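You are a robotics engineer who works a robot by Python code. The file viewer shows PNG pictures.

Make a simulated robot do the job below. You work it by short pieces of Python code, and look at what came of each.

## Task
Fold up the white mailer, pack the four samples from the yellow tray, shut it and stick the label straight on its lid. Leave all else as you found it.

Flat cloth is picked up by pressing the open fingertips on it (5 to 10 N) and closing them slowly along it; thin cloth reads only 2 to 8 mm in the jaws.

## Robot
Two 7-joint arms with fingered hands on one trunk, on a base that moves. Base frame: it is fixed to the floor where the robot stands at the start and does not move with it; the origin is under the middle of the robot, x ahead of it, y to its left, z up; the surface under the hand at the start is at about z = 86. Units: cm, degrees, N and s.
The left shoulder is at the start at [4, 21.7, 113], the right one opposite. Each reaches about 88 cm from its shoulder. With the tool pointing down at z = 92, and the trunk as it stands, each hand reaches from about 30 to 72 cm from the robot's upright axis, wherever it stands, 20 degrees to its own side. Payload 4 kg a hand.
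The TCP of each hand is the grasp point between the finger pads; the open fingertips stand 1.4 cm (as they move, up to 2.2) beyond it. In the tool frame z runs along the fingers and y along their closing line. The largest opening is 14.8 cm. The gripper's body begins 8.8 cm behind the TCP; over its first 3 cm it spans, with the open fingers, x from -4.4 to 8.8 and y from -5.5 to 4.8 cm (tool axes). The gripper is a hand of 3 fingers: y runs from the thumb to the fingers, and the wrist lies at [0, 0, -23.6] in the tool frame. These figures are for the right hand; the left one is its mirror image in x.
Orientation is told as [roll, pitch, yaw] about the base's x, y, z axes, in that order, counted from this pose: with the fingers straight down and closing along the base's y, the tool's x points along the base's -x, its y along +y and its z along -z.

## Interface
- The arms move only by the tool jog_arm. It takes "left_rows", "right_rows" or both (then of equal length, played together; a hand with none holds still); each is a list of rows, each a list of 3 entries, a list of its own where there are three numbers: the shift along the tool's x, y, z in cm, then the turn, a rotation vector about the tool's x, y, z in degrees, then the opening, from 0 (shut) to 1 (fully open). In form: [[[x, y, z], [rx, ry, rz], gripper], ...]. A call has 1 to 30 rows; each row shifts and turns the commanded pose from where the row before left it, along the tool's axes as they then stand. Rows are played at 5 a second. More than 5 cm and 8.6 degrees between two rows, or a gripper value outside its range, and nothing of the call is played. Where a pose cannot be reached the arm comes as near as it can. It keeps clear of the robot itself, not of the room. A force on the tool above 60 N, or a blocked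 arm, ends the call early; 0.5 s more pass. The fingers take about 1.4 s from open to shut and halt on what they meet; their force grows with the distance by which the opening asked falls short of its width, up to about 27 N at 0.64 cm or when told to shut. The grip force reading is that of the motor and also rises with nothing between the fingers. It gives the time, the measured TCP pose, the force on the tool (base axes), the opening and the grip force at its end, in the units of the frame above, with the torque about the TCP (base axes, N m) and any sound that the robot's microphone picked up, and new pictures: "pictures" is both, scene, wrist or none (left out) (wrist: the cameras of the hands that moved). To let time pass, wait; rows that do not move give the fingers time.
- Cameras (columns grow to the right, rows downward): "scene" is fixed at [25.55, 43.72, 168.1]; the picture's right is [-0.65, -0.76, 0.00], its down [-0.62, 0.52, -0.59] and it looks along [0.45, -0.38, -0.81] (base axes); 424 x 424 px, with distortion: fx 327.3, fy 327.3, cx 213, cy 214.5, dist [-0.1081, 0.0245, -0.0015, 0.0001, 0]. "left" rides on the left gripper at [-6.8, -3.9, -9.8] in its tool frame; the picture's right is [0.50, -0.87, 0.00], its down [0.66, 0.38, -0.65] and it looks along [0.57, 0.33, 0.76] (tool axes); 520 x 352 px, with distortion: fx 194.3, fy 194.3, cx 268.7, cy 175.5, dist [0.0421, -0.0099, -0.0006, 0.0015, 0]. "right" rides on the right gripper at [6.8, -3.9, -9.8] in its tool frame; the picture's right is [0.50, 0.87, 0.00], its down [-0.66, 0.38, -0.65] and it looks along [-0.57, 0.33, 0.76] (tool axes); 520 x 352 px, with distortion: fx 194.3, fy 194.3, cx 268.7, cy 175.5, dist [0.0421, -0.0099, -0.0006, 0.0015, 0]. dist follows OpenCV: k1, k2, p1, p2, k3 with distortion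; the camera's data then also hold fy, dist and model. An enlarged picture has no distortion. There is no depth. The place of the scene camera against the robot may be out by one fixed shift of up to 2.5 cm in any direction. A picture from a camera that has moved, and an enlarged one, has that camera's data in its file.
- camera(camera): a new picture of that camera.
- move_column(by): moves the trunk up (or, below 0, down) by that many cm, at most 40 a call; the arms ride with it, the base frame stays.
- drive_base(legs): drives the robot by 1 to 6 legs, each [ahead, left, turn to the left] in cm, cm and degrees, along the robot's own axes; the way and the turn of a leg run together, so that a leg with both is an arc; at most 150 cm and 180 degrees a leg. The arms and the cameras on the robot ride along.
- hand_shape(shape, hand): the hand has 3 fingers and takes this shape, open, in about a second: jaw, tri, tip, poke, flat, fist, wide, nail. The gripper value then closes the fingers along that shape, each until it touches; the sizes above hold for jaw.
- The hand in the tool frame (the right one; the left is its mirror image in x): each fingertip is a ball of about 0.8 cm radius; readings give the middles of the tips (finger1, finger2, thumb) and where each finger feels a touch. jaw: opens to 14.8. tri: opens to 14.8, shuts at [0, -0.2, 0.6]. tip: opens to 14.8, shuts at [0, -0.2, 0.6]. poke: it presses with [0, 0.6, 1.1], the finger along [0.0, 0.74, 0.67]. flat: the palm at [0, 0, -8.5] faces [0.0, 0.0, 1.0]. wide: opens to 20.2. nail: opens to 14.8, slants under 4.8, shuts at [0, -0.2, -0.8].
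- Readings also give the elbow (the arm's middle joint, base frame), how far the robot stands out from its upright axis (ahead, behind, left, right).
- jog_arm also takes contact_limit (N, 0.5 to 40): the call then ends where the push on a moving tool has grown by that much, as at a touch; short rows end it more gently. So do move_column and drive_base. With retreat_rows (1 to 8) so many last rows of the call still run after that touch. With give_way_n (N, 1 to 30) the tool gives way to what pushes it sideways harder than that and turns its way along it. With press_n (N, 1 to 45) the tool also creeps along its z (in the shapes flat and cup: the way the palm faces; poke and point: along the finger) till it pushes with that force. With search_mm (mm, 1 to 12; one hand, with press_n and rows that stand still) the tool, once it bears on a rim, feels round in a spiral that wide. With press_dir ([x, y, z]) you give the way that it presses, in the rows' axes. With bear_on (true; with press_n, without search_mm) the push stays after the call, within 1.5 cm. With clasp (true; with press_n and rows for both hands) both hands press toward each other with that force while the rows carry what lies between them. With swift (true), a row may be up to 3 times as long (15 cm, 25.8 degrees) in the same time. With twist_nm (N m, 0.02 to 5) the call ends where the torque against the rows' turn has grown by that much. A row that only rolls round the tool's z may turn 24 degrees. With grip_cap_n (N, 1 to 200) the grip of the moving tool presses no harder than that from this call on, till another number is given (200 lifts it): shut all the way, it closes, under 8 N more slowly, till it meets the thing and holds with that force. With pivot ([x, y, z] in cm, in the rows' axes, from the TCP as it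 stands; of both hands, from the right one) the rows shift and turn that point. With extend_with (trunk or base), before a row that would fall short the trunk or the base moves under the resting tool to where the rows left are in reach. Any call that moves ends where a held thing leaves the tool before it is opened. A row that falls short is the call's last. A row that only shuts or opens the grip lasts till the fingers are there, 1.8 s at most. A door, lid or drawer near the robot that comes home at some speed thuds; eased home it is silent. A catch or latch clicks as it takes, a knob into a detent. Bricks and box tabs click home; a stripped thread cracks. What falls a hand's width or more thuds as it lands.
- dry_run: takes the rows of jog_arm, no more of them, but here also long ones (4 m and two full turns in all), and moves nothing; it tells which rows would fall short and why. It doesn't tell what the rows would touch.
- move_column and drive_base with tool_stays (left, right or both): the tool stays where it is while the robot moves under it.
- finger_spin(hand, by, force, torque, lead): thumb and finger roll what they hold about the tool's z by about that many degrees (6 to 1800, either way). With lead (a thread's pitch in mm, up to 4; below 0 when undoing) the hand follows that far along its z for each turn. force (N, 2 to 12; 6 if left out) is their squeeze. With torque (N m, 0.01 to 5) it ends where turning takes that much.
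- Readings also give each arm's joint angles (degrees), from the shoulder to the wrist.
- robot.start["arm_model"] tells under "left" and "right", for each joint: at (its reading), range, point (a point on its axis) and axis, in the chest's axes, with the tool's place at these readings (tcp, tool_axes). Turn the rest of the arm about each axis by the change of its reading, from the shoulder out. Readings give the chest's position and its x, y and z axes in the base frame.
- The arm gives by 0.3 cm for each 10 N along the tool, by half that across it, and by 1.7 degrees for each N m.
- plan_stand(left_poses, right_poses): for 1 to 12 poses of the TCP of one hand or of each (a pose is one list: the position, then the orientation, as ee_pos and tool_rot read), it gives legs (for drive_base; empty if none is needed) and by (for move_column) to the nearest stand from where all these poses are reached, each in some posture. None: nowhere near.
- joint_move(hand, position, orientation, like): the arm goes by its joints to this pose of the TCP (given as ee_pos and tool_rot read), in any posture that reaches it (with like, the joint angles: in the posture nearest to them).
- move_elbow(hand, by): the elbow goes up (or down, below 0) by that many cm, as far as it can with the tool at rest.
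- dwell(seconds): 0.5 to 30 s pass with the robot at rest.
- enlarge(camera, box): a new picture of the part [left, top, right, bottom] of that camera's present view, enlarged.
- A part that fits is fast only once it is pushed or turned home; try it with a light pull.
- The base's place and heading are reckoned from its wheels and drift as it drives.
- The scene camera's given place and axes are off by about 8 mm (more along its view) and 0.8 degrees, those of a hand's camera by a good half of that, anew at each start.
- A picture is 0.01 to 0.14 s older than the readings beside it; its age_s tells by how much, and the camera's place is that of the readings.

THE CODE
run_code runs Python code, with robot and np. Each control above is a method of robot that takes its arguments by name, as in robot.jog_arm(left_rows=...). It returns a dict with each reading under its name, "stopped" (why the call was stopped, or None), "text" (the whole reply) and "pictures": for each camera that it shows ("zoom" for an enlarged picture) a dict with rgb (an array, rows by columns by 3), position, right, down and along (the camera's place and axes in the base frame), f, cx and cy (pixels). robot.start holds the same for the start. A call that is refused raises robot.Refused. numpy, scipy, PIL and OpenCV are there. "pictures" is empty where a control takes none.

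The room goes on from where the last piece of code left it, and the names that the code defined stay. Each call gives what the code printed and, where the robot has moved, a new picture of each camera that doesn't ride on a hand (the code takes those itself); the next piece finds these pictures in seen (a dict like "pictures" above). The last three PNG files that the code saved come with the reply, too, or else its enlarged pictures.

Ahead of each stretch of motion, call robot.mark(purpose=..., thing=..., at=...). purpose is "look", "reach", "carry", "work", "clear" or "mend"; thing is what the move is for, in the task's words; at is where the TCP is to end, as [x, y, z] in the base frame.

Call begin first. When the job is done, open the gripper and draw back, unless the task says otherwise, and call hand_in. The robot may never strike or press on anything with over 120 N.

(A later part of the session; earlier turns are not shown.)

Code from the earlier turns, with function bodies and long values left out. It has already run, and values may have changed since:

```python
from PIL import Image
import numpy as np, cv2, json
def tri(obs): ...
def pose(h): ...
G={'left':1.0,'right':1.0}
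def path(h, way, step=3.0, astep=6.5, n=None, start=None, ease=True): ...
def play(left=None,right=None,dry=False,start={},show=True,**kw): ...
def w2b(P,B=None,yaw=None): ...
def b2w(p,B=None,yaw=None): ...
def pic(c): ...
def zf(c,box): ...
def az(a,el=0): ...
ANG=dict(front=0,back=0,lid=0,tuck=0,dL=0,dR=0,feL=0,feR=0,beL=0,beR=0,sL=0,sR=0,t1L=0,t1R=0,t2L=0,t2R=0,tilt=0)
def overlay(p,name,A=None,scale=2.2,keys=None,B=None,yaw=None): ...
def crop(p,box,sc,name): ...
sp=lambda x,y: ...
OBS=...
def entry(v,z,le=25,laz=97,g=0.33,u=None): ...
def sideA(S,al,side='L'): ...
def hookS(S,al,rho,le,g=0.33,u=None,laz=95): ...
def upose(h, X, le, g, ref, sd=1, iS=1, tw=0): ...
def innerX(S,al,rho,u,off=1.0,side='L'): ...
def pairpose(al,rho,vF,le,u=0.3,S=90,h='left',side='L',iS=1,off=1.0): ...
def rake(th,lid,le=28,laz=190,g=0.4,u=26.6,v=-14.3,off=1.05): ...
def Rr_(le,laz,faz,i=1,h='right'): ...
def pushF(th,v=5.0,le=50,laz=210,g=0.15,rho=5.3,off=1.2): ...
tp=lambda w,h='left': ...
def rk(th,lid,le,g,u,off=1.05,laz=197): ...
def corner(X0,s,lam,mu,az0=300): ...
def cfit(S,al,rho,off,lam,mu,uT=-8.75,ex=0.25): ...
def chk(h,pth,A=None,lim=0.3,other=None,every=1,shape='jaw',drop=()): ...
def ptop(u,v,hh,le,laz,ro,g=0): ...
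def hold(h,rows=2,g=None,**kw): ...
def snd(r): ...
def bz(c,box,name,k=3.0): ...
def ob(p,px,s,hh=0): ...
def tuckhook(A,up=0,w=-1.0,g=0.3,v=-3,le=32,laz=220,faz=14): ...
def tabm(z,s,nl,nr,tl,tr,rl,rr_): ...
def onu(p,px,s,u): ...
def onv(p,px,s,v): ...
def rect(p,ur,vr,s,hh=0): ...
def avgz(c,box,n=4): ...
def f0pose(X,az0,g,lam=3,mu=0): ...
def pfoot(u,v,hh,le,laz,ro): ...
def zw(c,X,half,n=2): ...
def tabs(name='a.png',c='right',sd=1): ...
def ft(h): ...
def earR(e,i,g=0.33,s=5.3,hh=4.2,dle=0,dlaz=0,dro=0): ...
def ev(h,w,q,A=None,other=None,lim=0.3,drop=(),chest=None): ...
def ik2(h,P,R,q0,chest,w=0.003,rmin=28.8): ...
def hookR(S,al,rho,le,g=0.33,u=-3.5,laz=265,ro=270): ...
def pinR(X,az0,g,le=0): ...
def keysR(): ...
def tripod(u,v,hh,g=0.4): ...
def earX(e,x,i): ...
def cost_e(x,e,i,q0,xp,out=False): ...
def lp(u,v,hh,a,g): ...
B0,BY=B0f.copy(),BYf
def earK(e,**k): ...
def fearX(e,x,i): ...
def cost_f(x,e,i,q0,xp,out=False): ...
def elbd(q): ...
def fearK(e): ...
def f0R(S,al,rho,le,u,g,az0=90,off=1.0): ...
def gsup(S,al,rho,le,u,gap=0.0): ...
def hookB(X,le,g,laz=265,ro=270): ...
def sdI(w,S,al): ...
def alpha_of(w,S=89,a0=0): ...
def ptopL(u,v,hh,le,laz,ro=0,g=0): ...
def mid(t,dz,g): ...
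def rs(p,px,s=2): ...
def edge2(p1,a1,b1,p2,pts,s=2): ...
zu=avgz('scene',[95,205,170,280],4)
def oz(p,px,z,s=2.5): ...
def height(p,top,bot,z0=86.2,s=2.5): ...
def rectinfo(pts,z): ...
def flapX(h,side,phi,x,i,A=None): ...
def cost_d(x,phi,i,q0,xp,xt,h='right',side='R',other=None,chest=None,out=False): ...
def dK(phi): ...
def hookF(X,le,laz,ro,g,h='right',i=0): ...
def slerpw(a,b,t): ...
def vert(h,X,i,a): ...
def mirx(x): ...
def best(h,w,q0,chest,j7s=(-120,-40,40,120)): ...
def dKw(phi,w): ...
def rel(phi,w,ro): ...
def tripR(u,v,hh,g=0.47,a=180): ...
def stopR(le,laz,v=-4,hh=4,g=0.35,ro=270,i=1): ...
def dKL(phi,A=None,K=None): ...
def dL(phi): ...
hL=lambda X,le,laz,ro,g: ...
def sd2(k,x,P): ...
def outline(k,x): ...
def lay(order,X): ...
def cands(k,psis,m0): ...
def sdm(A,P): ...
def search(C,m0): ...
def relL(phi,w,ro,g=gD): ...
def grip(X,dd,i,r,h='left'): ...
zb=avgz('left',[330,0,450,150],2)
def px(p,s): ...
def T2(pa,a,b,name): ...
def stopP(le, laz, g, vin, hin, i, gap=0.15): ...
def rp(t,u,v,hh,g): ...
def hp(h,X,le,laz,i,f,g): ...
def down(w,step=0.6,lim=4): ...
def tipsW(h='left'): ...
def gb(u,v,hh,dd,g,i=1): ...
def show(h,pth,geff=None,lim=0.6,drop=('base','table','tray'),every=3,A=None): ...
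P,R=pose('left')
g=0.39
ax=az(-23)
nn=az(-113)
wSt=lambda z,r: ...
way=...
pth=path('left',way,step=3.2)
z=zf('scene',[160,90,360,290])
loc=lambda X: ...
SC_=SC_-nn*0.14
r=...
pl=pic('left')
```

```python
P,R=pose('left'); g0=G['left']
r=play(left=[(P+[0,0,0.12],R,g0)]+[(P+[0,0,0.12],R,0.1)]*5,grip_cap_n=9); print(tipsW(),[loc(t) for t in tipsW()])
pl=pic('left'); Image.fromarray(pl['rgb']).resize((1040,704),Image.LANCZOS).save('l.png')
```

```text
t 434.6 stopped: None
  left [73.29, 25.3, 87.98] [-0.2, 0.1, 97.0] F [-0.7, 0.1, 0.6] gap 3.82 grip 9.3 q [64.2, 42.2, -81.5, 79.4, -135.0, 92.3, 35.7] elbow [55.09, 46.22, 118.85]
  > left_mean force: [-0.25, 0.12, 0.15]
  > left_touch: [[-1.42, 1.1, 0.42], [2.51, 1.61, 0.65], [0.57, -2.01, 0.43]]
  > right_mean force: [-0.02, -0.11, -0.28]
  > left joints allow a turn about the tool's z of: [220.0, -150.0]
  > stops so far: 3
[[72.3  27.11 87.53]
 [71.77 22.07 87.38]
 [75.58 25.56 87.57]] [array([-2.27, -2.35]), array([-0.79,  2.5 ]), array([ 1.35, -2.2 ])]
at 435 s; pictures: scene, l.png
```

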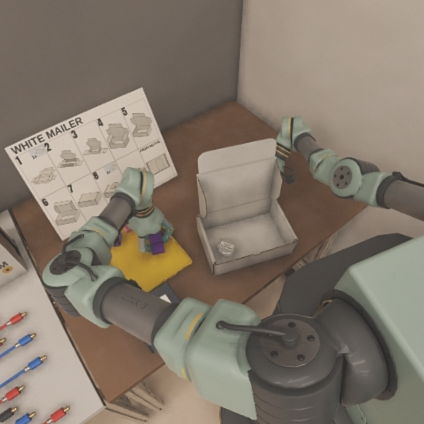

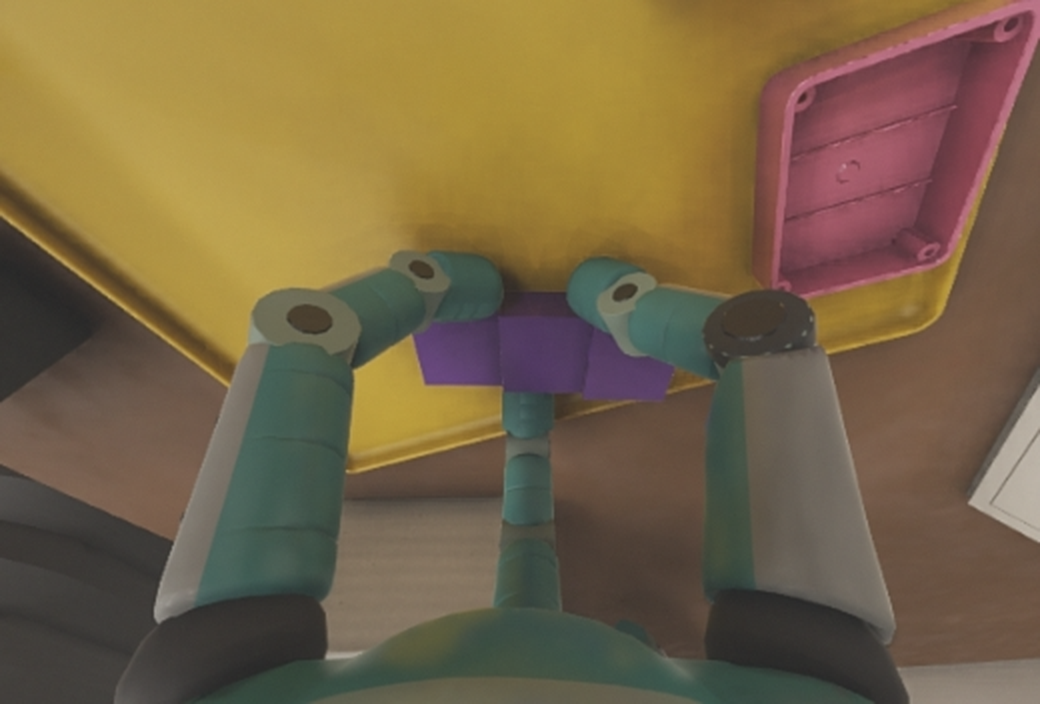

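```python
P,R=pose('left'); g=0.1
way=[(P+[0,0,2.8],R,g),gb(1.5,21.5,10.0,270,g),gb(-4.8,14.0,11.8,270,g),gb(-4.2,5.5,11.0,270,g),gb(-1.2,1.6,7.5,270,g),gb(-0.9,1.3,2.7,270,g)]
pth=path('left',way,step=3.0); show('left',pth,0.28,every=30)
robot.mark(purpose='carry',thing='step block (sample) into the white mailer',at=b2w([-0.9,1.3,1.6]).round(1).tolist())
r=play(left=pth)
if not r['stopped']:
    r=down(gb(-0.9,1.3,1.6,270,g),step=0.3,lim=2.5); print(w2b(pose('left')[0]))
pl=pic('left'); Image.fromarray(pl['rgb']).resize((1040,704),Image.LANCZOS).save('l.png')
```

```text
0 [ 7.  25.6  3.4] [  65.   42.  -82.   79. -134.   94.   35.] 0.0 {}
17 [-0.9  1.3  2.7] [  62.   22.  -86.   99. -149.  106.   69.] 0.0 {}
t 438.8 stopped: None
  left [56.55, 5.89, 88.92] [0.0, -0.3, 97.0] F [-0.2, 0.4, -1.4] gap 3.76 grip 9.1 q [64.5, 22.0, -88.9, 99.7, -147.5, 103.9, 71.3] elbow [56.55, 33.47, 116.38]
  > left_touch: [[-1.31, 1.05, 0.42], [2.56, 1.57, 0.61], [0.45, -2.0, 0.53]]
  > left joints allow a turn about the tool's z of: [270.0, -110.0]
  > stops so far: 3
t 440.9 stopped: stopped in row 6 (left hand): the force on the tool changed by as much as was asked; the commanded pose now lies on the row's line, as far along as the tool got
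  left [56.53, 5.91, 88.01] [0.1, 0.5, 97.0] F [-0.2, 1.4, 1.7] gap 3.76 grip 9.0 q [63.1, 22.2, -88.6, 99.1, -148.1, 102.2, 71.4] elbow [56.51, 34.25, 115.24]
  > left_touch: [[-1.28, 1.12, 0.41], [2.62, 1.67, 0.64], [0.53, -1.84, 0.5]]
  > left joints allow a turn about the tool's z of: [270.0, -110.0]
  > stops so far: 3
  > stopped in row 6 (left hand): the force on the tool changed by as much as was asked; the commanded pose now lies on the row's line, as far along as the tool got
[-0.94  1.24  1.83]
at 441 s; pictures: scene, l.png
```

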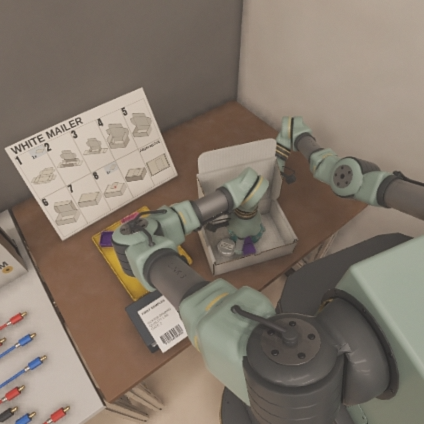

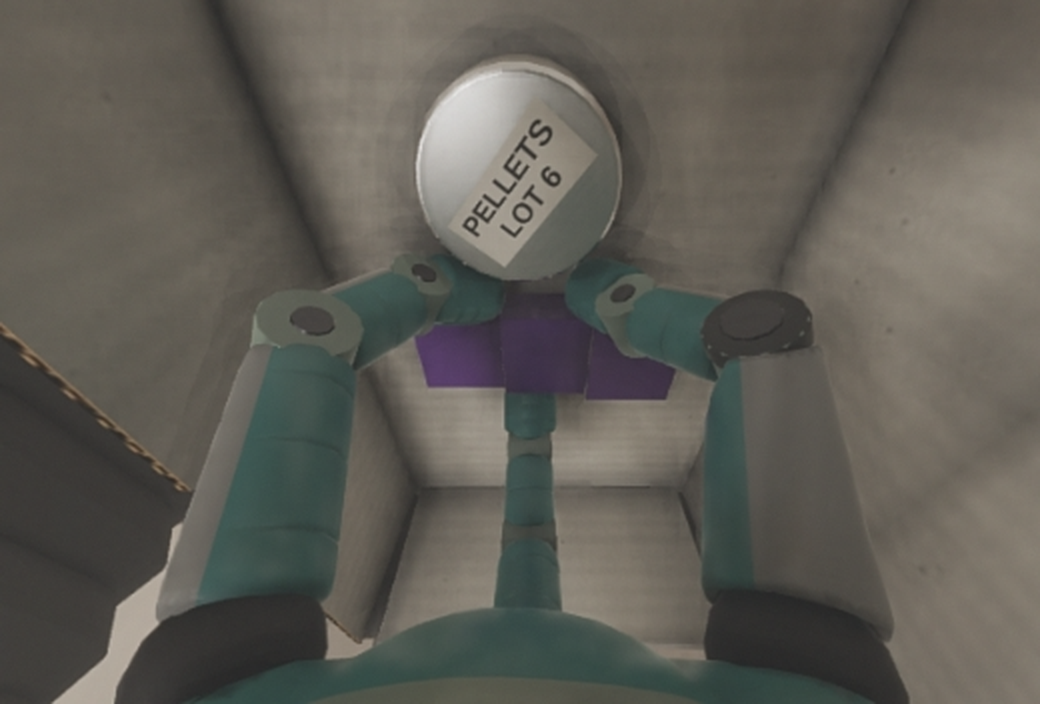

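```python
P,R=pose('left'); g=0.45
robot.mark(purpose='clear',thing='step block (sample) in the white mailer',at=b2w([-1.2,1.6,7.5]).round(1).tolist())
r=play(left=[(P,R,g)]*3,show=False)
def wEn(c,d,z,r,hw=2.22): return grip(np.r_[c,z]-az(d)*(hw-0.1+0.12),d,2,r)
cP=np.array([82.9,26.0])
way=[gb(-0.9,1.3,4.2,270,g),gb(-1.2,1.6,7.8,270,0.4),gb(-4.2,5.5,10.6,268,0.3),gb(-4.8,14.5,11.0,265,0.22),gb(2,23,9.8,262,0.17),wEn(cP,-5,91.3,2.0)]
pth=path('left',way,step=3.3); show('left',pth,every=30); r=play(left=pth,dry=True)
if 'every row' in r['text']:
    robot.mark(purpose='reach',thing='pink enclosure (sample) in the yellow tray',at=wEn(cP,-5,88.1,2)[0].round(1).tolist())
    r=play(left=pth)
    pl=pic('left'); Image.fromarray(pl['rgb']).resize((1040,704),Image.LANCZOS).save('l.png'); z=zf('scene',[160,90,360,290]); overlay(z,'o.png')
```

```text
0 [-0.9  1.3  3.4] [  65.   22.  -88.   99. -147.  104.   71.] 0.0 {}
17 [13.5 29.3  5.1] [  72.   34.  -87.   55. -125.   91.    7.] 0.0 {}
every row is in reach
left fingertips at the last pose, as now bent (base frame): [[78.9, 30.0, 90.8], [78.2, 22.9, 90.7], [84.7, 26.0, 90.8]]
t 447.7 stopped: None
  left [80.66, 26.45, 91.33] [0.0, -0.1, 85.3] F [0.5, -0.4, 0.8] gap 2.52 grip 0.0 q [73.2, 35.9, -87.5, 57.5, -124.9, 91.0, 9.0] elbow [57.82, 41.68, 121.96]
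  > left joints allow a turn about the tool's z of: [180.0, -180.0]
  > stops so far: 3
at 448 s; pictures: scene, l.png, o.png
```

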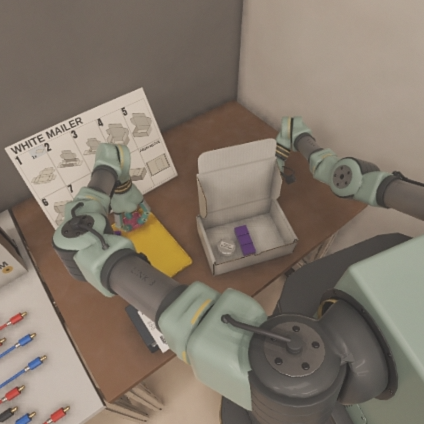

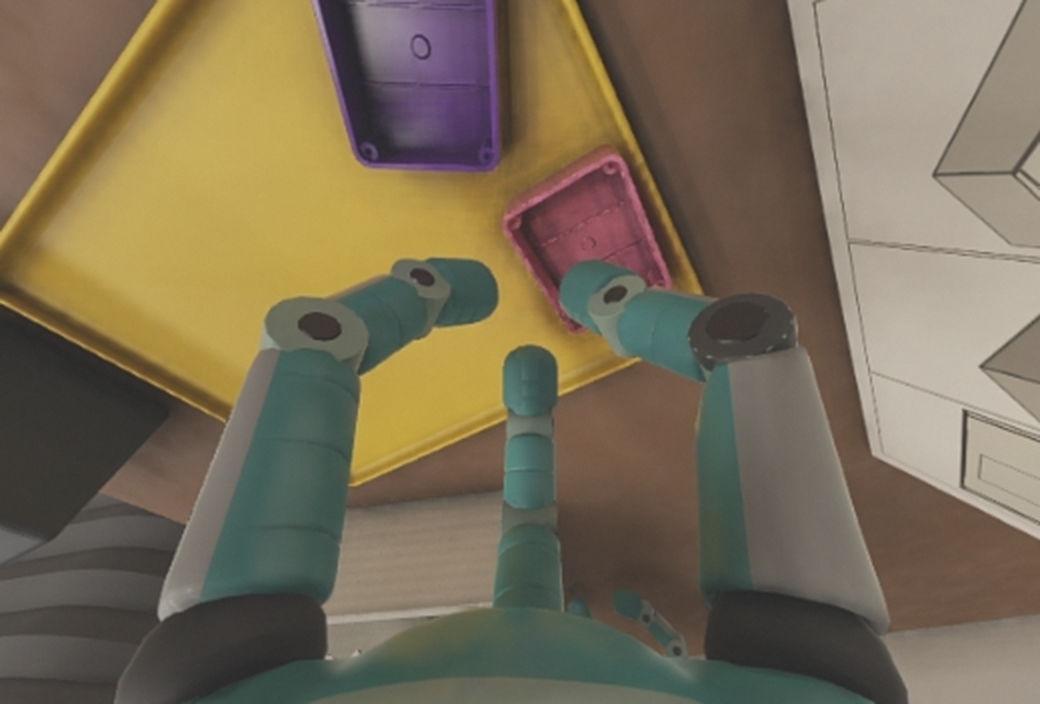

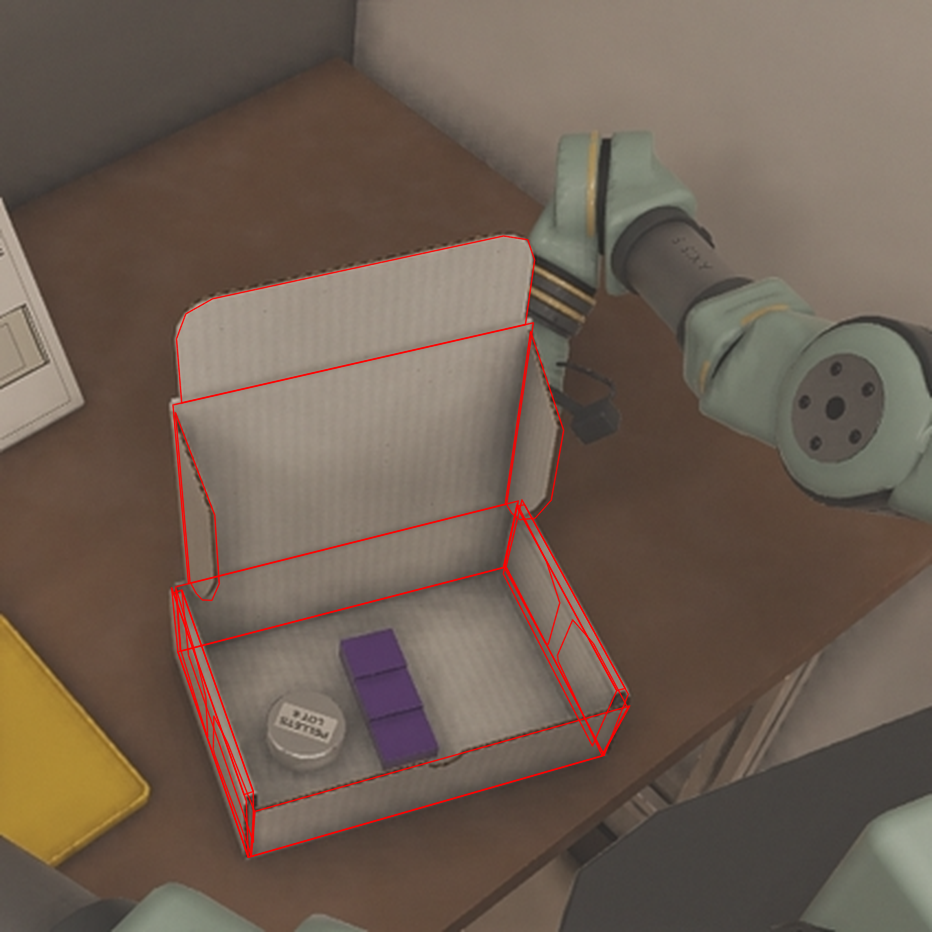

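```python
pl=pic('left')
im=Image.fromarray(pl['rgb']).resize((1040,704),Image.LANCZOS); im.save('a.png')
z=avgz('left',[190,40,400,220],3)
Image.fromarray(z['rgb'].astype(np.uint8)).resize((1050,900),Image.LANCZOS).save('b.png'); print(z['rgb'].shape); zl=z
print(tipsW('left'),pose('left')[0])
for q in [(503,217),(572,332),(514,222),(611,168),(368,151),(488,155)]: print(q,oz(pl,q,88.0,2).round(2))
```

```text
(353, 520, 3)
[[79.8  28.15 90.72]
 [79.56 24.84 90.85]
 [82.66 26.25 90.72]] [80.66 26.45 91.33]
(503, 217) [81.54 29.23 88.  ]
(572, 332) [80.88 23.68 88.  ]
(514, 222) [81.75 28.88 88.  ]
(611, 168) [85.28 28.49 88.  ]
(368, 151) [79.4  33.16 88.  ]
(488, 155) [82.35 31.   88.  ]
at 448 s; pictures: a.png, b.png
```

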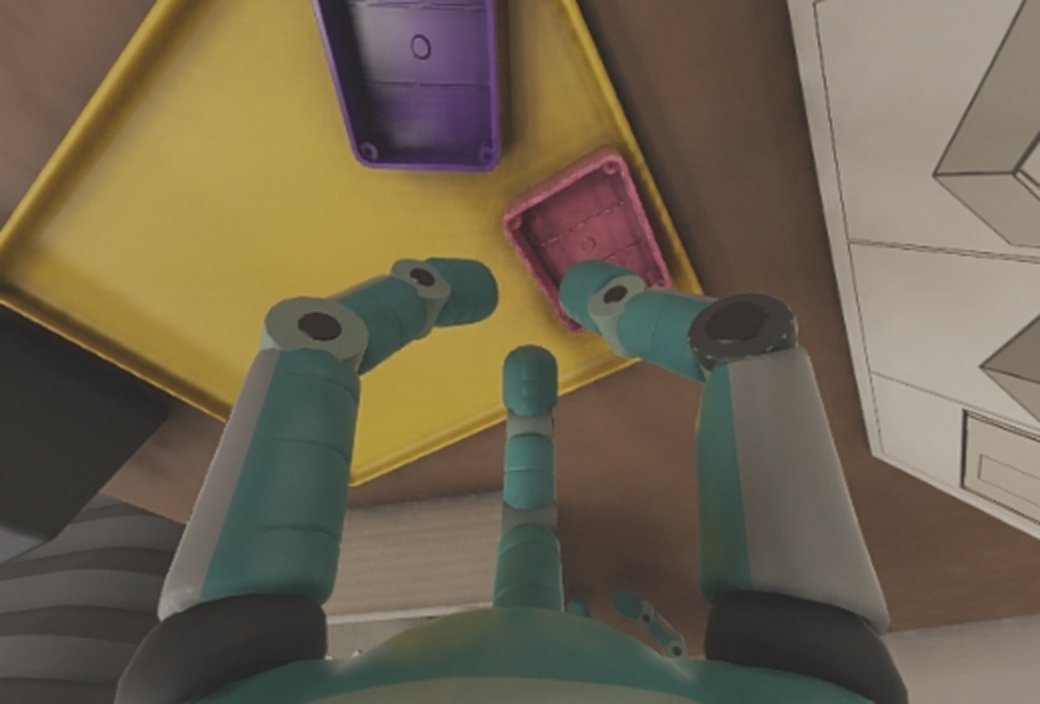

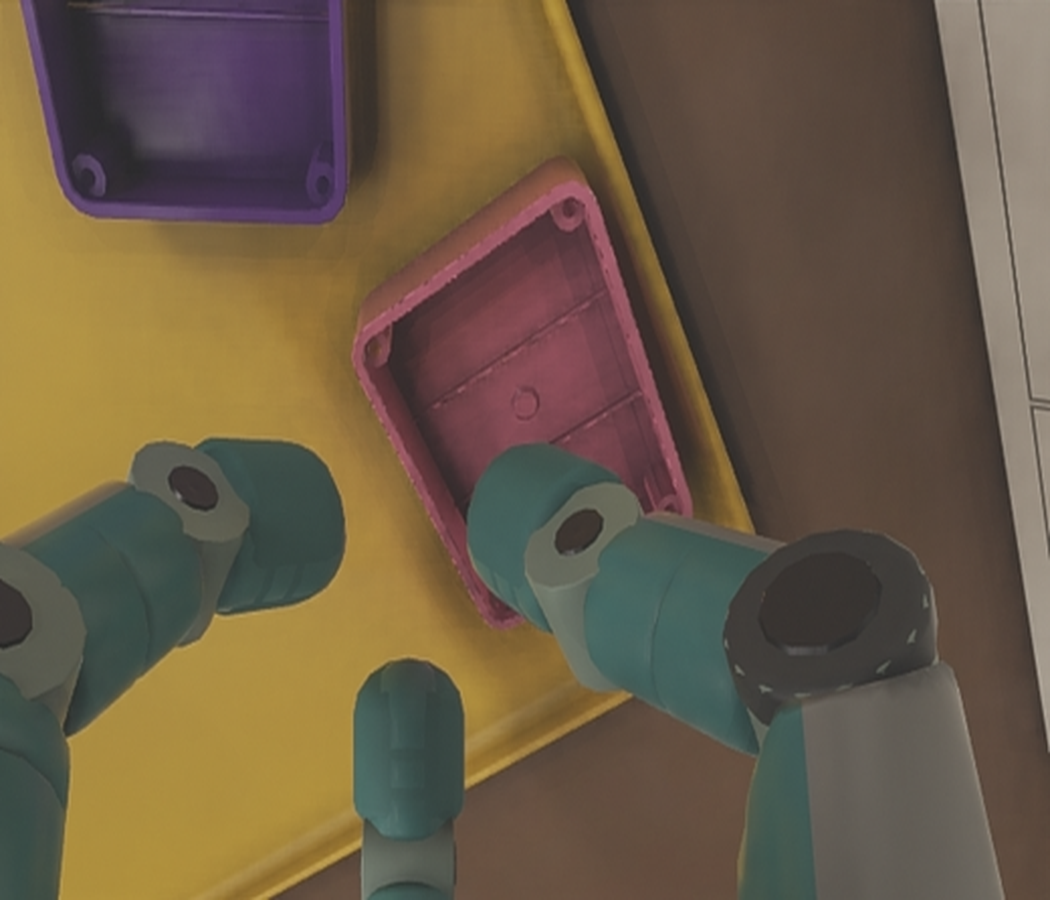

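```python
w=grip([80.75,26.4,88.15],-6,2,2.0)
robot.mark(purpose='reach',thing='pink sample',at=w[0].tolist())
r=down(w); print(tipsW('left'))
pl=pic('left');Image.fromarray(pl['rgb']).resize((1040,704),Image.LANCZOS).save('a.png')
```

```text
t 449.7 stopped: None
  left [80.81, 26.25, 88.25] [0.2, 0.0, 84.2] F [-0.1, -0.2, 0.0] gap 2.52 grip 0.0 q [70.4, 33.4, -87.0, 52.4, -124.0, 87.7, 6.7] elbow [57.58, 40.44, 120.39]
  > left joints allow a turn about the tool's z of: [180.0, -180.0]
  > stops so far: 3
[[79.98 27.96 87.64]
 [79.68 24.66 87.77]
 [82.8  26.01 87.63]]
at 450 s; pictures: scene, a.png
```

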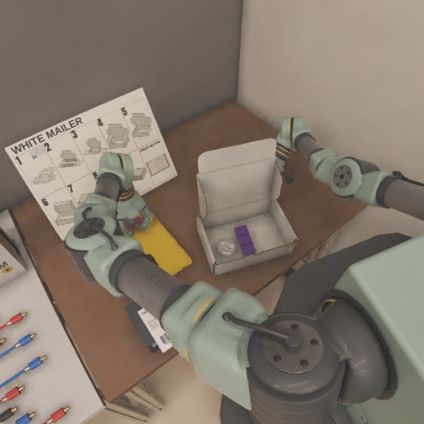

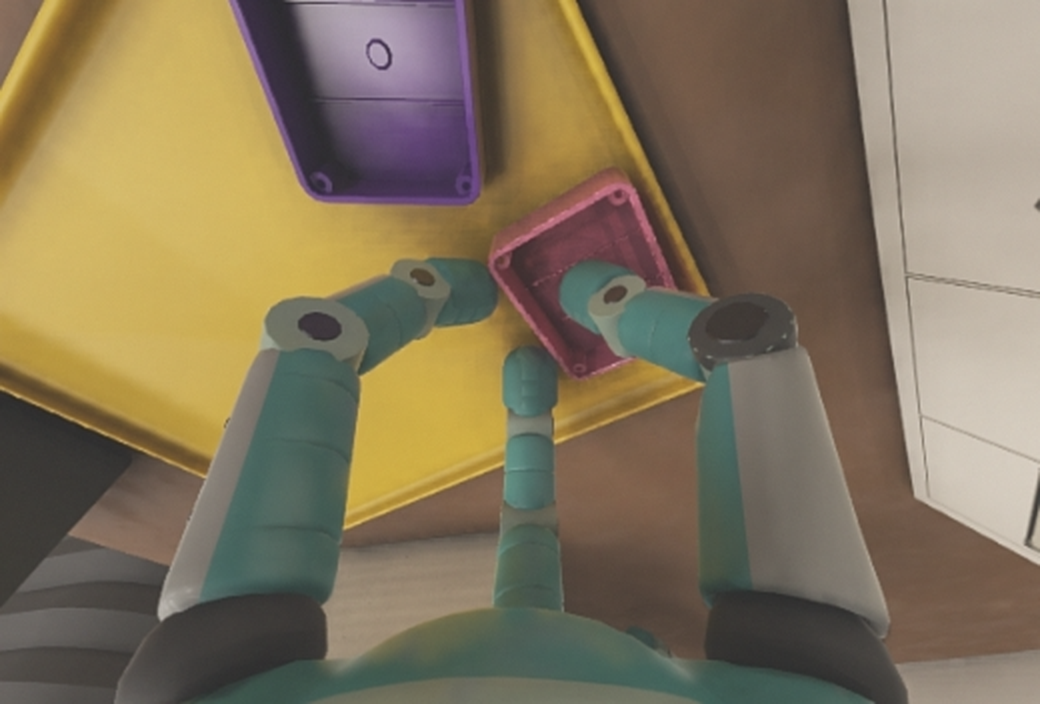

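```python
r=hold('left',rows=3,g=0.0)
print(r['text'][:900]); print(tipsW('left'))
pl=pic('left');Image.fromarray(pl['rgb']).resize((1040,704),Image.LANCZOS).save('a.png')
```

```text
t 451.4 stopped: None
  left [80.79, 26.2, 88.22] [0.2, 0.0, 84.2] F [0.6, 0.2, 0.0] gap 0.38 grip 9.0 q [70.3, 33.4, -87.0, 52.4, -124.0, 87.7, 6.8] elbow [57.29, 40.48, 120.58]
  > left_mean force: [0.12, 0.23, 0.25]
  > left_touch: [[-0.35, 0.09, 0.52], [0.32, 0.09, 0.49], [-0.08, -0.39, 0.55]]
  > right_mean force: [0.07, 0.01, -0.15]
  > left joints allow a turn about the tool's z of: [180.0, -180.0]
  > stops so far: 3
t: 451.4
left_ee_pos: [80.79, 26.2, 88.22]
left_tool_rot: [0.2, 0.0, 84.2]
left_ft_force: [0.6, 0.2, 0.0]
left_mean force: [0.12, 0.23, 0.25]
left_torque: [-0.03, -0.03, -0.03]
left_finger_gap: 0.38
left_grasp_force: 9.0
left_shape: jaw
left_fingertips: [[-0.59, 0.36, 0.51], [0.63, 0.37, 0.45], [-0.06, -0.92, 0.52]]
left_touch: [[-0.35, 0.09, 0.52], [0.32, 0.09, 0.49], [-0.08, -0.39, 0.55]]
left_joint angles: [70.3, 33.4, -87.0, 52.4, -124.0, 87.7, 6.8]
left_elbow: [57.29, 40.48, 120.58]
right_ee_pos: [64.97, -5.95, 89.83]
right_tool_rot: [32.1, 34.3, -34.6]
right_ft_force: [0.5, 1.0, -0.2]
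right_mean force: [0.07, 0.01, -0.15]
right_torque: [-0.01, -0.02, 0.02]
right_finger_gap: 4.46
right_grasp_force: 0.0
right_shape: jaw
right_fingertips: [[2.57, 1.49, 0.64], [-2.6, 1.47, 0.67], [0.01, -2.99, 0.62]]
right_joint angles: [56.4, -9.1, 25.6, 28.5, 145.4, 131.9, 66.5]
right_elbow: [40.97, 
[[80.49 26.82 87.71]
 [80.36 25.61 87.77]
 [81.71 26.17 87.7 ]]
at 451 s; pictures: scene, a.png
```

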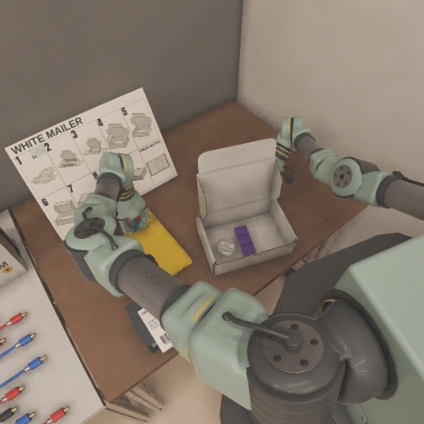

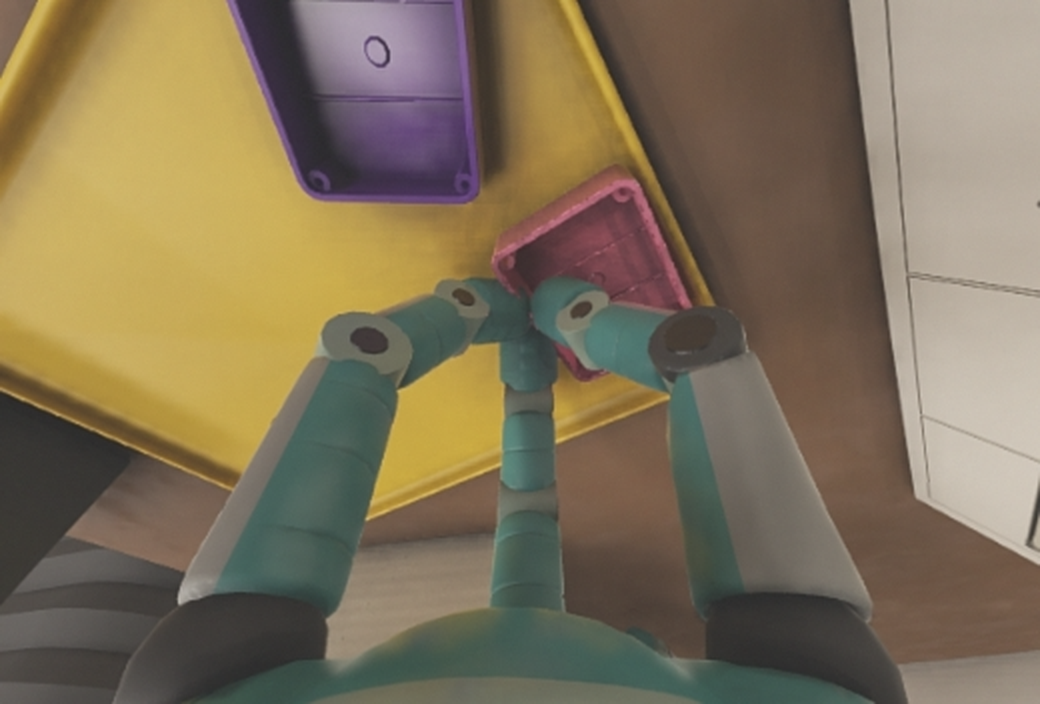

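```python
P,R=pose('left'); print(w2b(P).round(2))
zt=P[2]-86.35+86.18-B0[2]; print(zt)
W=[(P+[0,0,2.5],R,0),gb(9,26.5,8.5,10,0,2),gb(1.5,21,10.8,3,0,2),gb(-4.6,13.5,11.8,0,0,2),gb(-4.2,4.5,10.8,0,0,2),gb(-0.6,-3.2,8,0,0,2),gb(0.97,-4.8,4.6,0,0,2),gb(0.97,-4.8,zt+0.7,0,0,2)]
pth=path('left',W,step=3.0)
print(len(pth),ANG)
show('left',pth,lim=1.0,every=3)
play(left=pth,dry=True)
```

```text
[13.56 29.35  2.04]
1.8700000000000045
23 {'front': 85, 'back': 89, 'lid': -4.5, 'tuck': 0, 'dL': 93, 'dR': 95, 'feL': 88, 'feR': 90, 'beL': 88, 'beR': 90, 'sL': 89, 'sR': 90, 't1L': 85, 't1R': 88, 't2L': 95, 't2R': 92, 'tilt': 0}
0 [13.6 29.4  3.6] [  71.   33.  -87.   51. -124.   89.    5.] 0.0 {}
3 [11.3 27.9  7.3] [  75.   39.  -89.   67. -125.   93.    9.] 0.0 {}
6 [ 5.8 24.3  9.7] [  76.   46.  -90.   89. -129.   96.   17.] 0.0 {}
9 [-0.7 18.9 11.2] [  76.   48.  -90.  109. -133.  100.   28.] 0.0 {}
12 [-5.  11.3 11.7] [  75.   41.  -90.  119. -137.  105.   41.] 0.0 {}
15 [-3.5  2.9 10.5] [  74.   27.  -91.  112. -140.  107.   47.] 0.0 {'cam-dL': 0.8}
16 [-2.4  0.5  9.8] [  74.   23.  -91.  108. -140.  106.   47.] 0.0 {'cam-dL': 1.0}
18 [-0.7 -2.9  8.2] [  73.   17.  -91.  100. -140.  105.   46.] 0.0 {}
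20 [ 0.8 -4.7  5.6] [  70.   13.  -92.   92. -141.  102.   44.] 0.0 {'palm-dR': 1.0}
21 [ 1.  -4.8  4.1] [  69.   12.  -92.   90. -142.  101.   44.] 0.0 {'palm-dR': 0.8}
22 [ 1.  -4.8  2.6] [  67.   12.  -93.   89. -142.   99.   44.] 0.0 {'palm-dR': 0.9}
every row is in reach
left fingertips at the last pose, as now bent (base frame): [[55.6, 0.5, 88.0], [55.2, -0.6, 88.0], [56.6, -0.5, 88.0]]
at 451 s; pictures: scene
```

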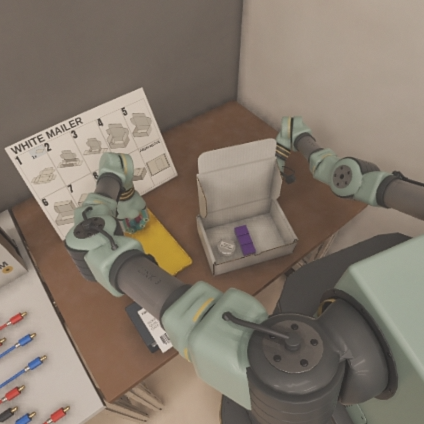

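```python
W=[(P+[0,0,2.5],R,0),gb(9,26.5,8.5,10,0,2),gb(1.0,21,10.8,3,0,2),gb(-4.8,13.5,11.8,0,0,2),gb(-4.5,4.5,10.8,0,0,2),gb(-0.8,-3.4,8.2,0,0,2),gb(0.9,-4.9,5.2,0,0,2)]
pth=path('left',W,step=3.0)
robot.mark(purpose='carry',thing='pink sample',at=b2w([0.9,-4.9,1.9]).tolist())
r=play(left=pth)
pl=pic('left');Image.fromarray(pl['rgb']).resize((1040,704),Image.LANCZOS).save('a.png')
print(w2b(pose('left')[0]).round(2))
```

```text
t 457.2 stopped: None
  left [55.71, -0.29, 91.19] [-0.2, -0.2, 66.8] F [-0.3, 0.1, 0.6] gap 0.24 grip 9.7 q [70.7, 12.7, -93.0, 93.3, -141.4, 101.6, 46.0] elbow [57.14, 27.34, 118.88]
  > left_touch: [-, -, [-0.06, -0.44, 0.5]]
  > left joints allow a turn about the tool's z of: [230.0, -140.0]
  > stops so far: 3
[ 0.71 -4.79  5.01]
at 457 s; pictures: scene, a.png
```

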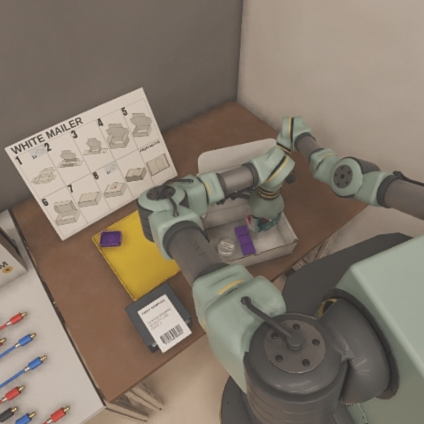

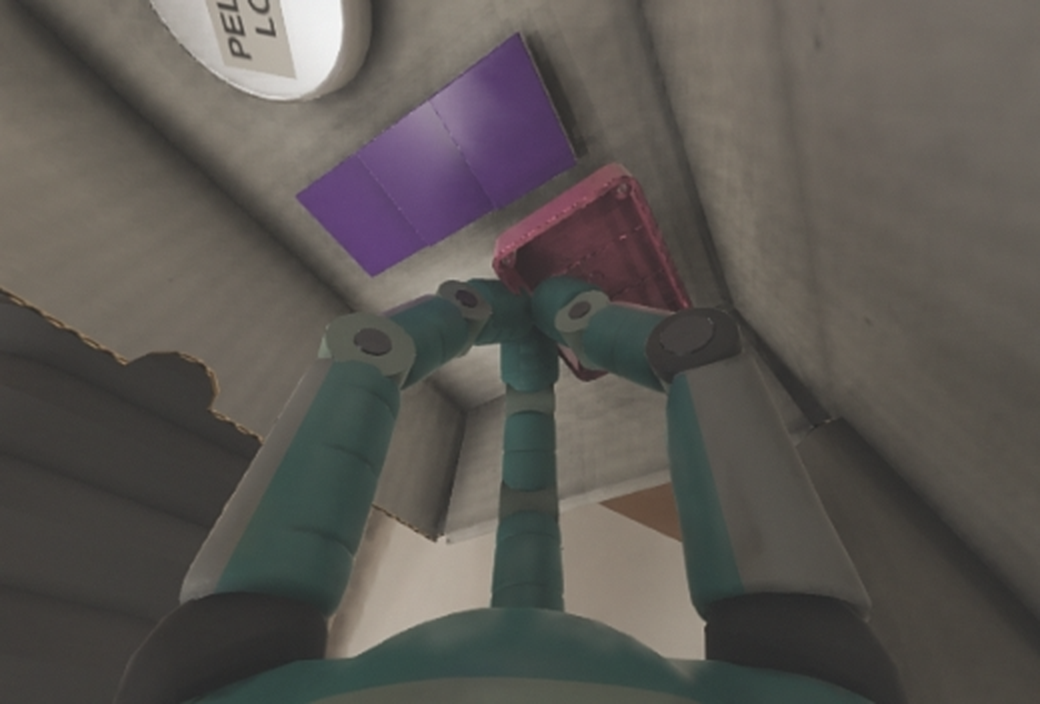

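```python
for q,h in [((374,277),0.7),((374,277),1.0),((578,160),2.0),((578,160),2.5),((578,160),3),((520,33),2.0),((520,33),2.5),((520,33),3)]: print(q,h,w2b(oz(pl,q,86.18+h,2)).round(2))
w=gb(0.9,-5.05,1.85,0,0,2)
r=down(w,step=0.7,lim=3); print(w2b(pose('left')[0]).round(2))
pl=pic('left');Image.fromarray(pl['rgb']).resize((1040,704),Image.LANCZOS).save('a.png')
```

```text
(374, 277) 0.7 [-5.   -1.76  0.7 ]
(374, 277) 1.0 [-4.79 -1.69  1.  ]
(578, 160) 2.0 [ 4.28 -1.75  2.  ]
(578, 160) 2.5 [ 4.3  -1.62  2.5 ]
(578, 160) 3 [ 4.32 -1.49  3.  ]
(520, 33) 2.0 [4.33 1.65 2.  ]
(520, 33) 2.5 [4.35 1.65 2.5 ]
(520, 33) 3 [4.37 1.65 3.  ]
t 459.3 stopped: None
  left [55.76, -0.56, 88.1] [-0.1, -0.3, 67.3] F [-0.6, 0.0, -0.4] gap 0.24 grip 9.5 q [67.6, 11.6, -93.8, 89.4, -142.7, 98.5, 45.8] elbow [56.43, 26.92, 117.08]
  > left_touch: [-, -, [0.03, -0.39, 0.66]]
  > left joints allow a turn about the tool's z of: [230.0, -140.0]
  > stops so far: 3
[ 0.86 -5.02  1.92]
at 459 s; pictures: scene, a.png
```

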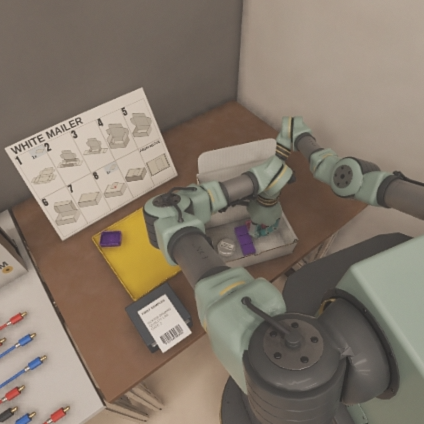

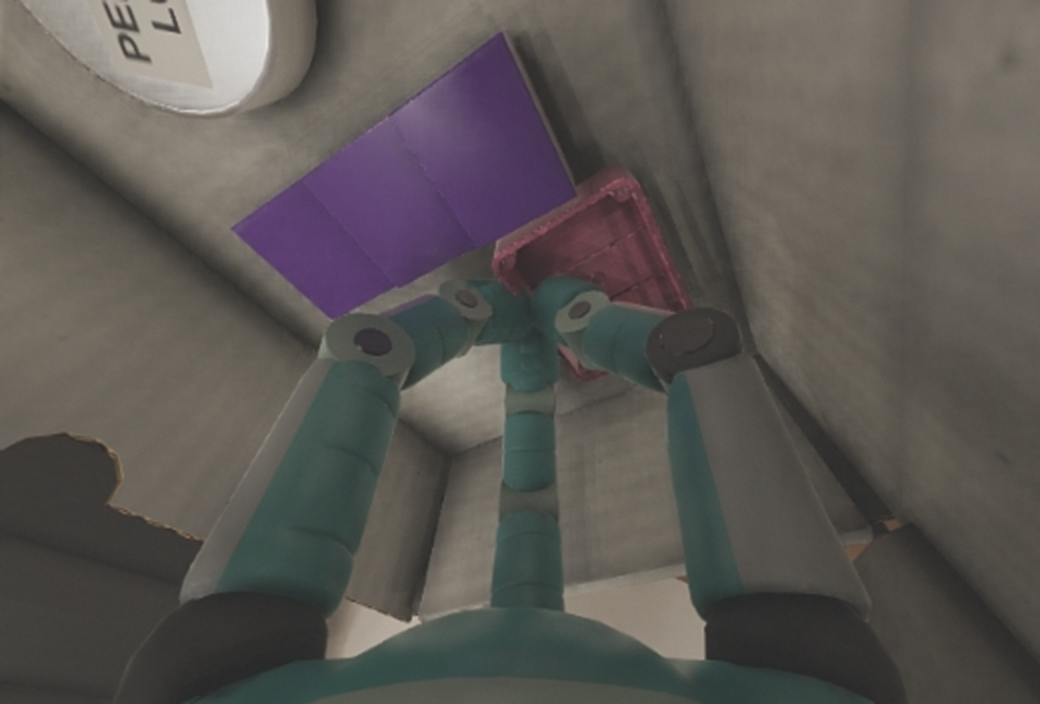

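```python
cU=np.array([81.95,33.95]); dU=-36
def wU(z,r,lat=-0.3,al=-2.35): return grip(np.r_[cU,z]+az(dU)*al+az(dU+90)*lat,dU,2,r)
g1=(1.8-0.8)/7.4
P,R=pose('left')
W=[gb(0.8,-4.9,4.6,0,g1,2),gb(-0.8,-3.4,8.2,0,g1,2),gb(-4.0,4.5,10.2,0,g1,2),gb(-4.3,13.5,10.8,-2,g1,2),gb(1.0,26,10.5,-8,g1,2),wU(93.2,1.8),wU(91.3,1.8)]
pth=path('left',W,step=3.2,start=(P,R,g1))
print(len(pth),w2b(wU(91.3,1.8)[0]))
show('left',pth,lim=1.0,every=3)
play(left=pth,dry=True)
print('place')
show('left',[gb(-3.7,-5.2,h,0,g,2) for h,g in[(8,0),(5,0),(1.9,0),(1.9,g1),(4,g1),(6,g1)]],lim=1.2,every=1)
```

```text
22 [ 9.27 37.19  5.12]
0 [ 0.8 -5.   3.6] [  69.   12.  -93.   90. -141.  100.   45.] 0.0 {'palm-dR': 0.7, 'f1-tR': 0.9, 'f1-iR': 0.7}
1 [ 0.7 -4.8  5.2] [  70.   13.  -93.   92. -140.  101.   45.] 0.0 {'palm-dR': 0.8}
3 [-0.9 -3.3  8.3] [  73.   16.  -92.  100. -140.  104.   47.] 0.0 {}
5 [-2.5  0.8  9.6] [  74.   23.  -92.  108. -139.  105.   48.] 0.0 {'cam-dL': 0.7}
6 [-3.6  3.5 10.1] [  74.   28.  -92.  112. -139.  105.   48.] 0.0 {'cam-dL': 0.7}
9 [-4.4 12.8 10.8] [  76.   42.  -92.  117. -136.  102.   38.] 0.0 {}
12 [-1.2 22.1 10.7] [  77.   52.  -93.  108. -131.   96.   18.] 0.0 {}
15 [ 3.9 30.3 10.1] [  78.   53.  -93.   90. -124.   93.   -4.] 0.0 {}
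18 [ 8.5 36.2  8.3] [  78.   48.  -93.   68. -119.   90.  -23.] 0.0 {}
21 [ 9.3 37.2  5.1] [  74.   45.  -93.   60. -118.   86.  -27.] 0.0 {}
every row is in reach
left fingertips at the last pose, as now bent (base frame): [[79.8, 35.8, 90.5], [79.1, 34.9, 90.5], [80.5, 34.6, 90.4]]
place
0 [-3.7 -5.2  8. ] [  72.   14.  -93.  104. -142.  106.   53.] 0.0 {}
1 [-3.7 -5.2  5. ] [  69.   14.  -94.  101. -144.  103.   53.] 0.0 {'f1-iR': 1.2}
2 [-3.7 -5.2  1.9] [  66.   14.  -95.   98. -146.  100.   52.] 0.0 {'f1-tR': 1.1, 'f1-iR': 0.6}
3 [-3.7 -5.2  1.9] [  66.   14.  -95.   98. -146.  100.   52.] 0.0 {'f0-front': 1.1, 'f1-front': 1.1, 'f1-feR': 1.0, 'f1-tR': 0.9, 'f1-iR': 0.4}
4 [-3.7 -5.2  4. ] [  68.   14.  -94.  101. -144.  102.   52.] 0.0 {'f1-tR': 0.7, 'f1-iR': 0.5}
5 [-3.7 -5.2  6. ] [  70.   14.  -94.  102. -143.  104.   53.] 0.0 {}
at 459 s; pictures: scene
```

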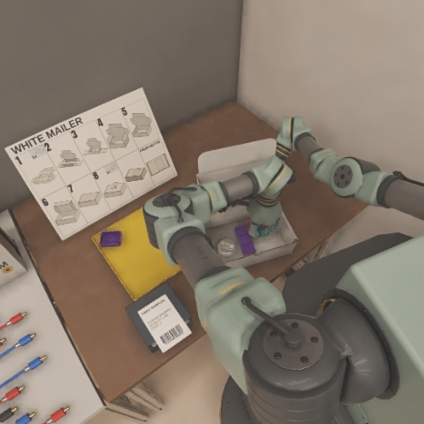

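```python
print(list(OBS.keys()) if isinstance(OBS,dict) else OBS)
robot.mark(purpose='clear',thing='pink sample',at=P.tolist())
hold('left',rows=2,g=g1)
W=[gb(0.8,-4.9,4.6,0,g1,2),gb(-1.1,-3.4,8.2,0,g1,2),gb(-4.4,4.0,10.2,0,g1,2),gb(-4.3,13.5,10.8,-2,g1,2),gb(1.0,26,10.5,-8,g1,2),wU(93.2,1.8),wU(91.3,1.8)]
pth=path('left',W,step=3.2)
robot.mark(purpose='reach',thing='purple enclosure sample',at=wU(88.2,1.8)[0].tolist())
r=play(left=pth)
pl=pic('left');Image.fromarray(pl['rgb']).resize((1040,704),Image.LANCZOS).save('a.png')
z=avgz('scene',[160,110,320,270],3); Image.fromarray(z['rgb'].astype(np.uint8)).resize((900,900),Image.LANCZOS).save('b.png')
print(tipsW('left'))
```

```text
['block', 'label', 'tray']
t 460.7 stopped: None
  left [55.78, -0.55, 88.1] [-0.1, -0.3, 67.3] F [0.0, 0.2, -0.6] gap 2.01 grip 0.0 q [67.6, 11.6, -93.8, 89.4, -142.7, 98.5, 45.8] elbow [56.43, 26.92, 117.08]
  > left_mean force: [0.02, 0.07, -0.12]
  > right_mean force: [0.27, -0.02, 0.15]
  > left joints allow a turn about the tool's z of: [230.0, -140.0]
  > stops so far: 3
t 466.1 stopped: None
  left [79.95, 35.23, 90.86] [-0.1, 0.4, 54.2] F [0.7, 0.5, -1.2] gap 2.02 grip 0.0 q [74.0, 46.0, -92.2, 61.5, -118.1, 86.0, -26.3] elbow [55.79, 47.85, 123.6]
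  > left joints allow a turn about the tool's z of: [140.0, -220.0]
  > stops so far: 3
[[80.12 37.04 90.24]
 [78.39 34.44 90.27]
 [81.37 34.22 90.27]]
at 466 s; pictures: scene, a.png, b.png
```

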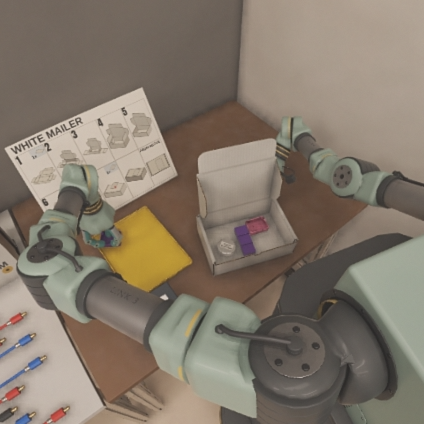

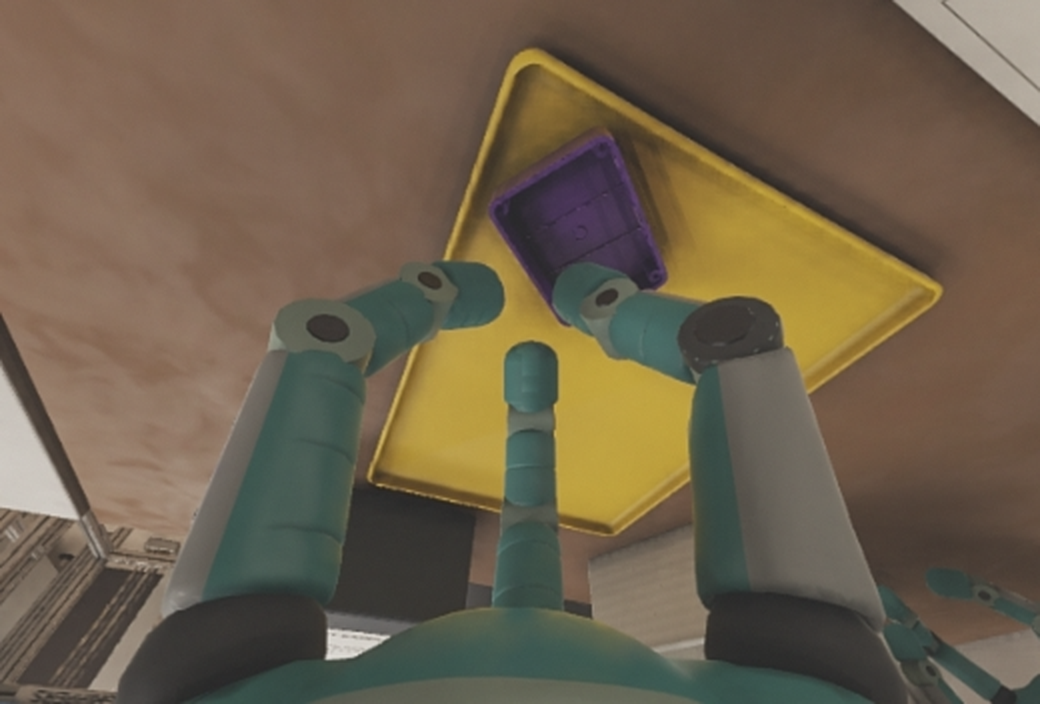

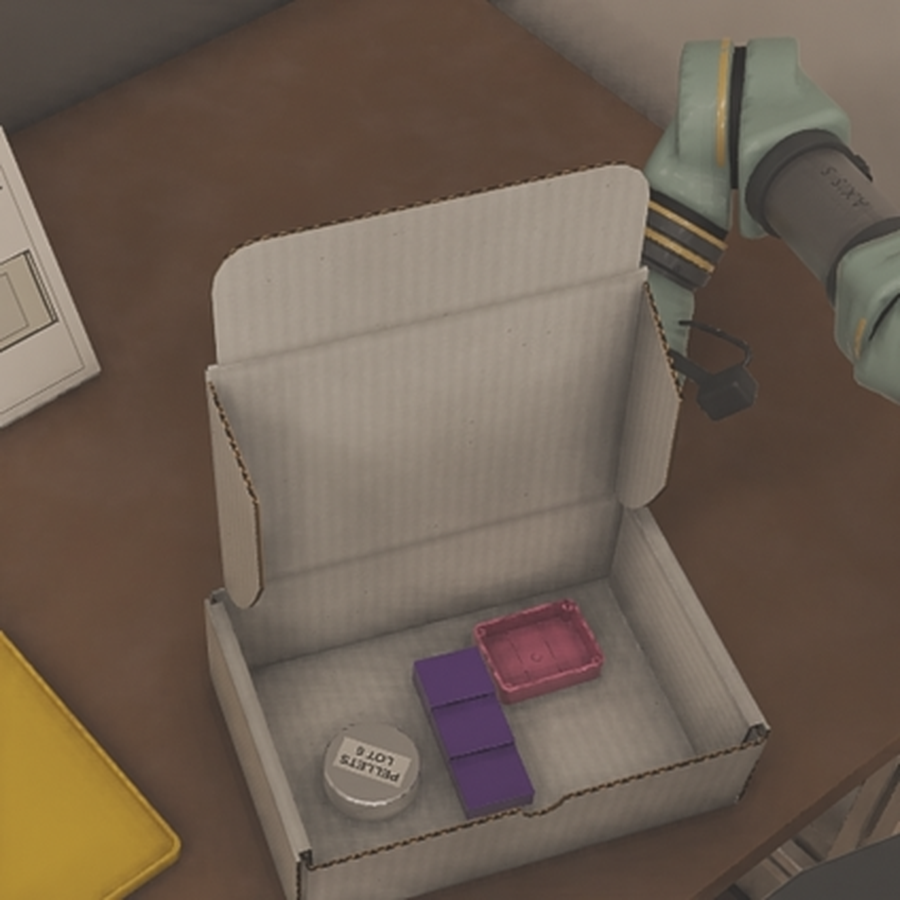

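```python
P,R=pose('left')
for zz in (88.0,88.3):
  for q in [(489,208),(562,323),(505,211),(600,152),(656,275),(580,232)]:
    X=oz(pl,q,zz,2); print(zz,q,X.round(2),round((X-P)@az(dU),2),round((X-P)@az(dU+90),2))
for q in [(445,250),(480,150),(500,90),(410,350)]: print(q,oz(pl,q,87.2,2).round(2))
```

```text
88.0 (489, 208) [82.23 37.65 88.  ] 0.43 3.3
88.0 (562, 323) [78.99 33.37 88.  ] 0.31 -2.07
88.0 (505, 211) [82.35 37.13 88.  ] 0.83 2.95
88.0 (600, 152) [85.15 35.12 88.  ] 4.27 2.97
88.0 (656, 275) [82.36 31.14 88.  ] 4.35 -1.9
88.0 (580, 232) [82.71 34.51 88.  ] 2.66 1.04
88.3 (489, 208) [82.35 37.66 88.3 ] 0.51 3.37
88.3 (562, 323) [79.18 33.48 88.3 ] 0.4 -1.87
88.3 (505, 211) [82.46 37.15 88.3 ] 0.91 3.03
88.3 (600, 152) [85.2  35.19 88.3 ] 4.27 3.05
88.3 (656, 275) [82.47 31.3  88.3 ] 4.35 -1.7
88.3 (580, 232) [82.81 34.59 88.3 ] 2.69 1.16
(445, 250) [79.76 38.63 87.2 ]
(480, 150) [83.54 38.48 87.2 ]
(500, 90) [85.28 38.43 87.2 ]
(410, 350) [74.29 38.82 87.2 ]
at 466 s; pictures: none, as the robot has not moved
```

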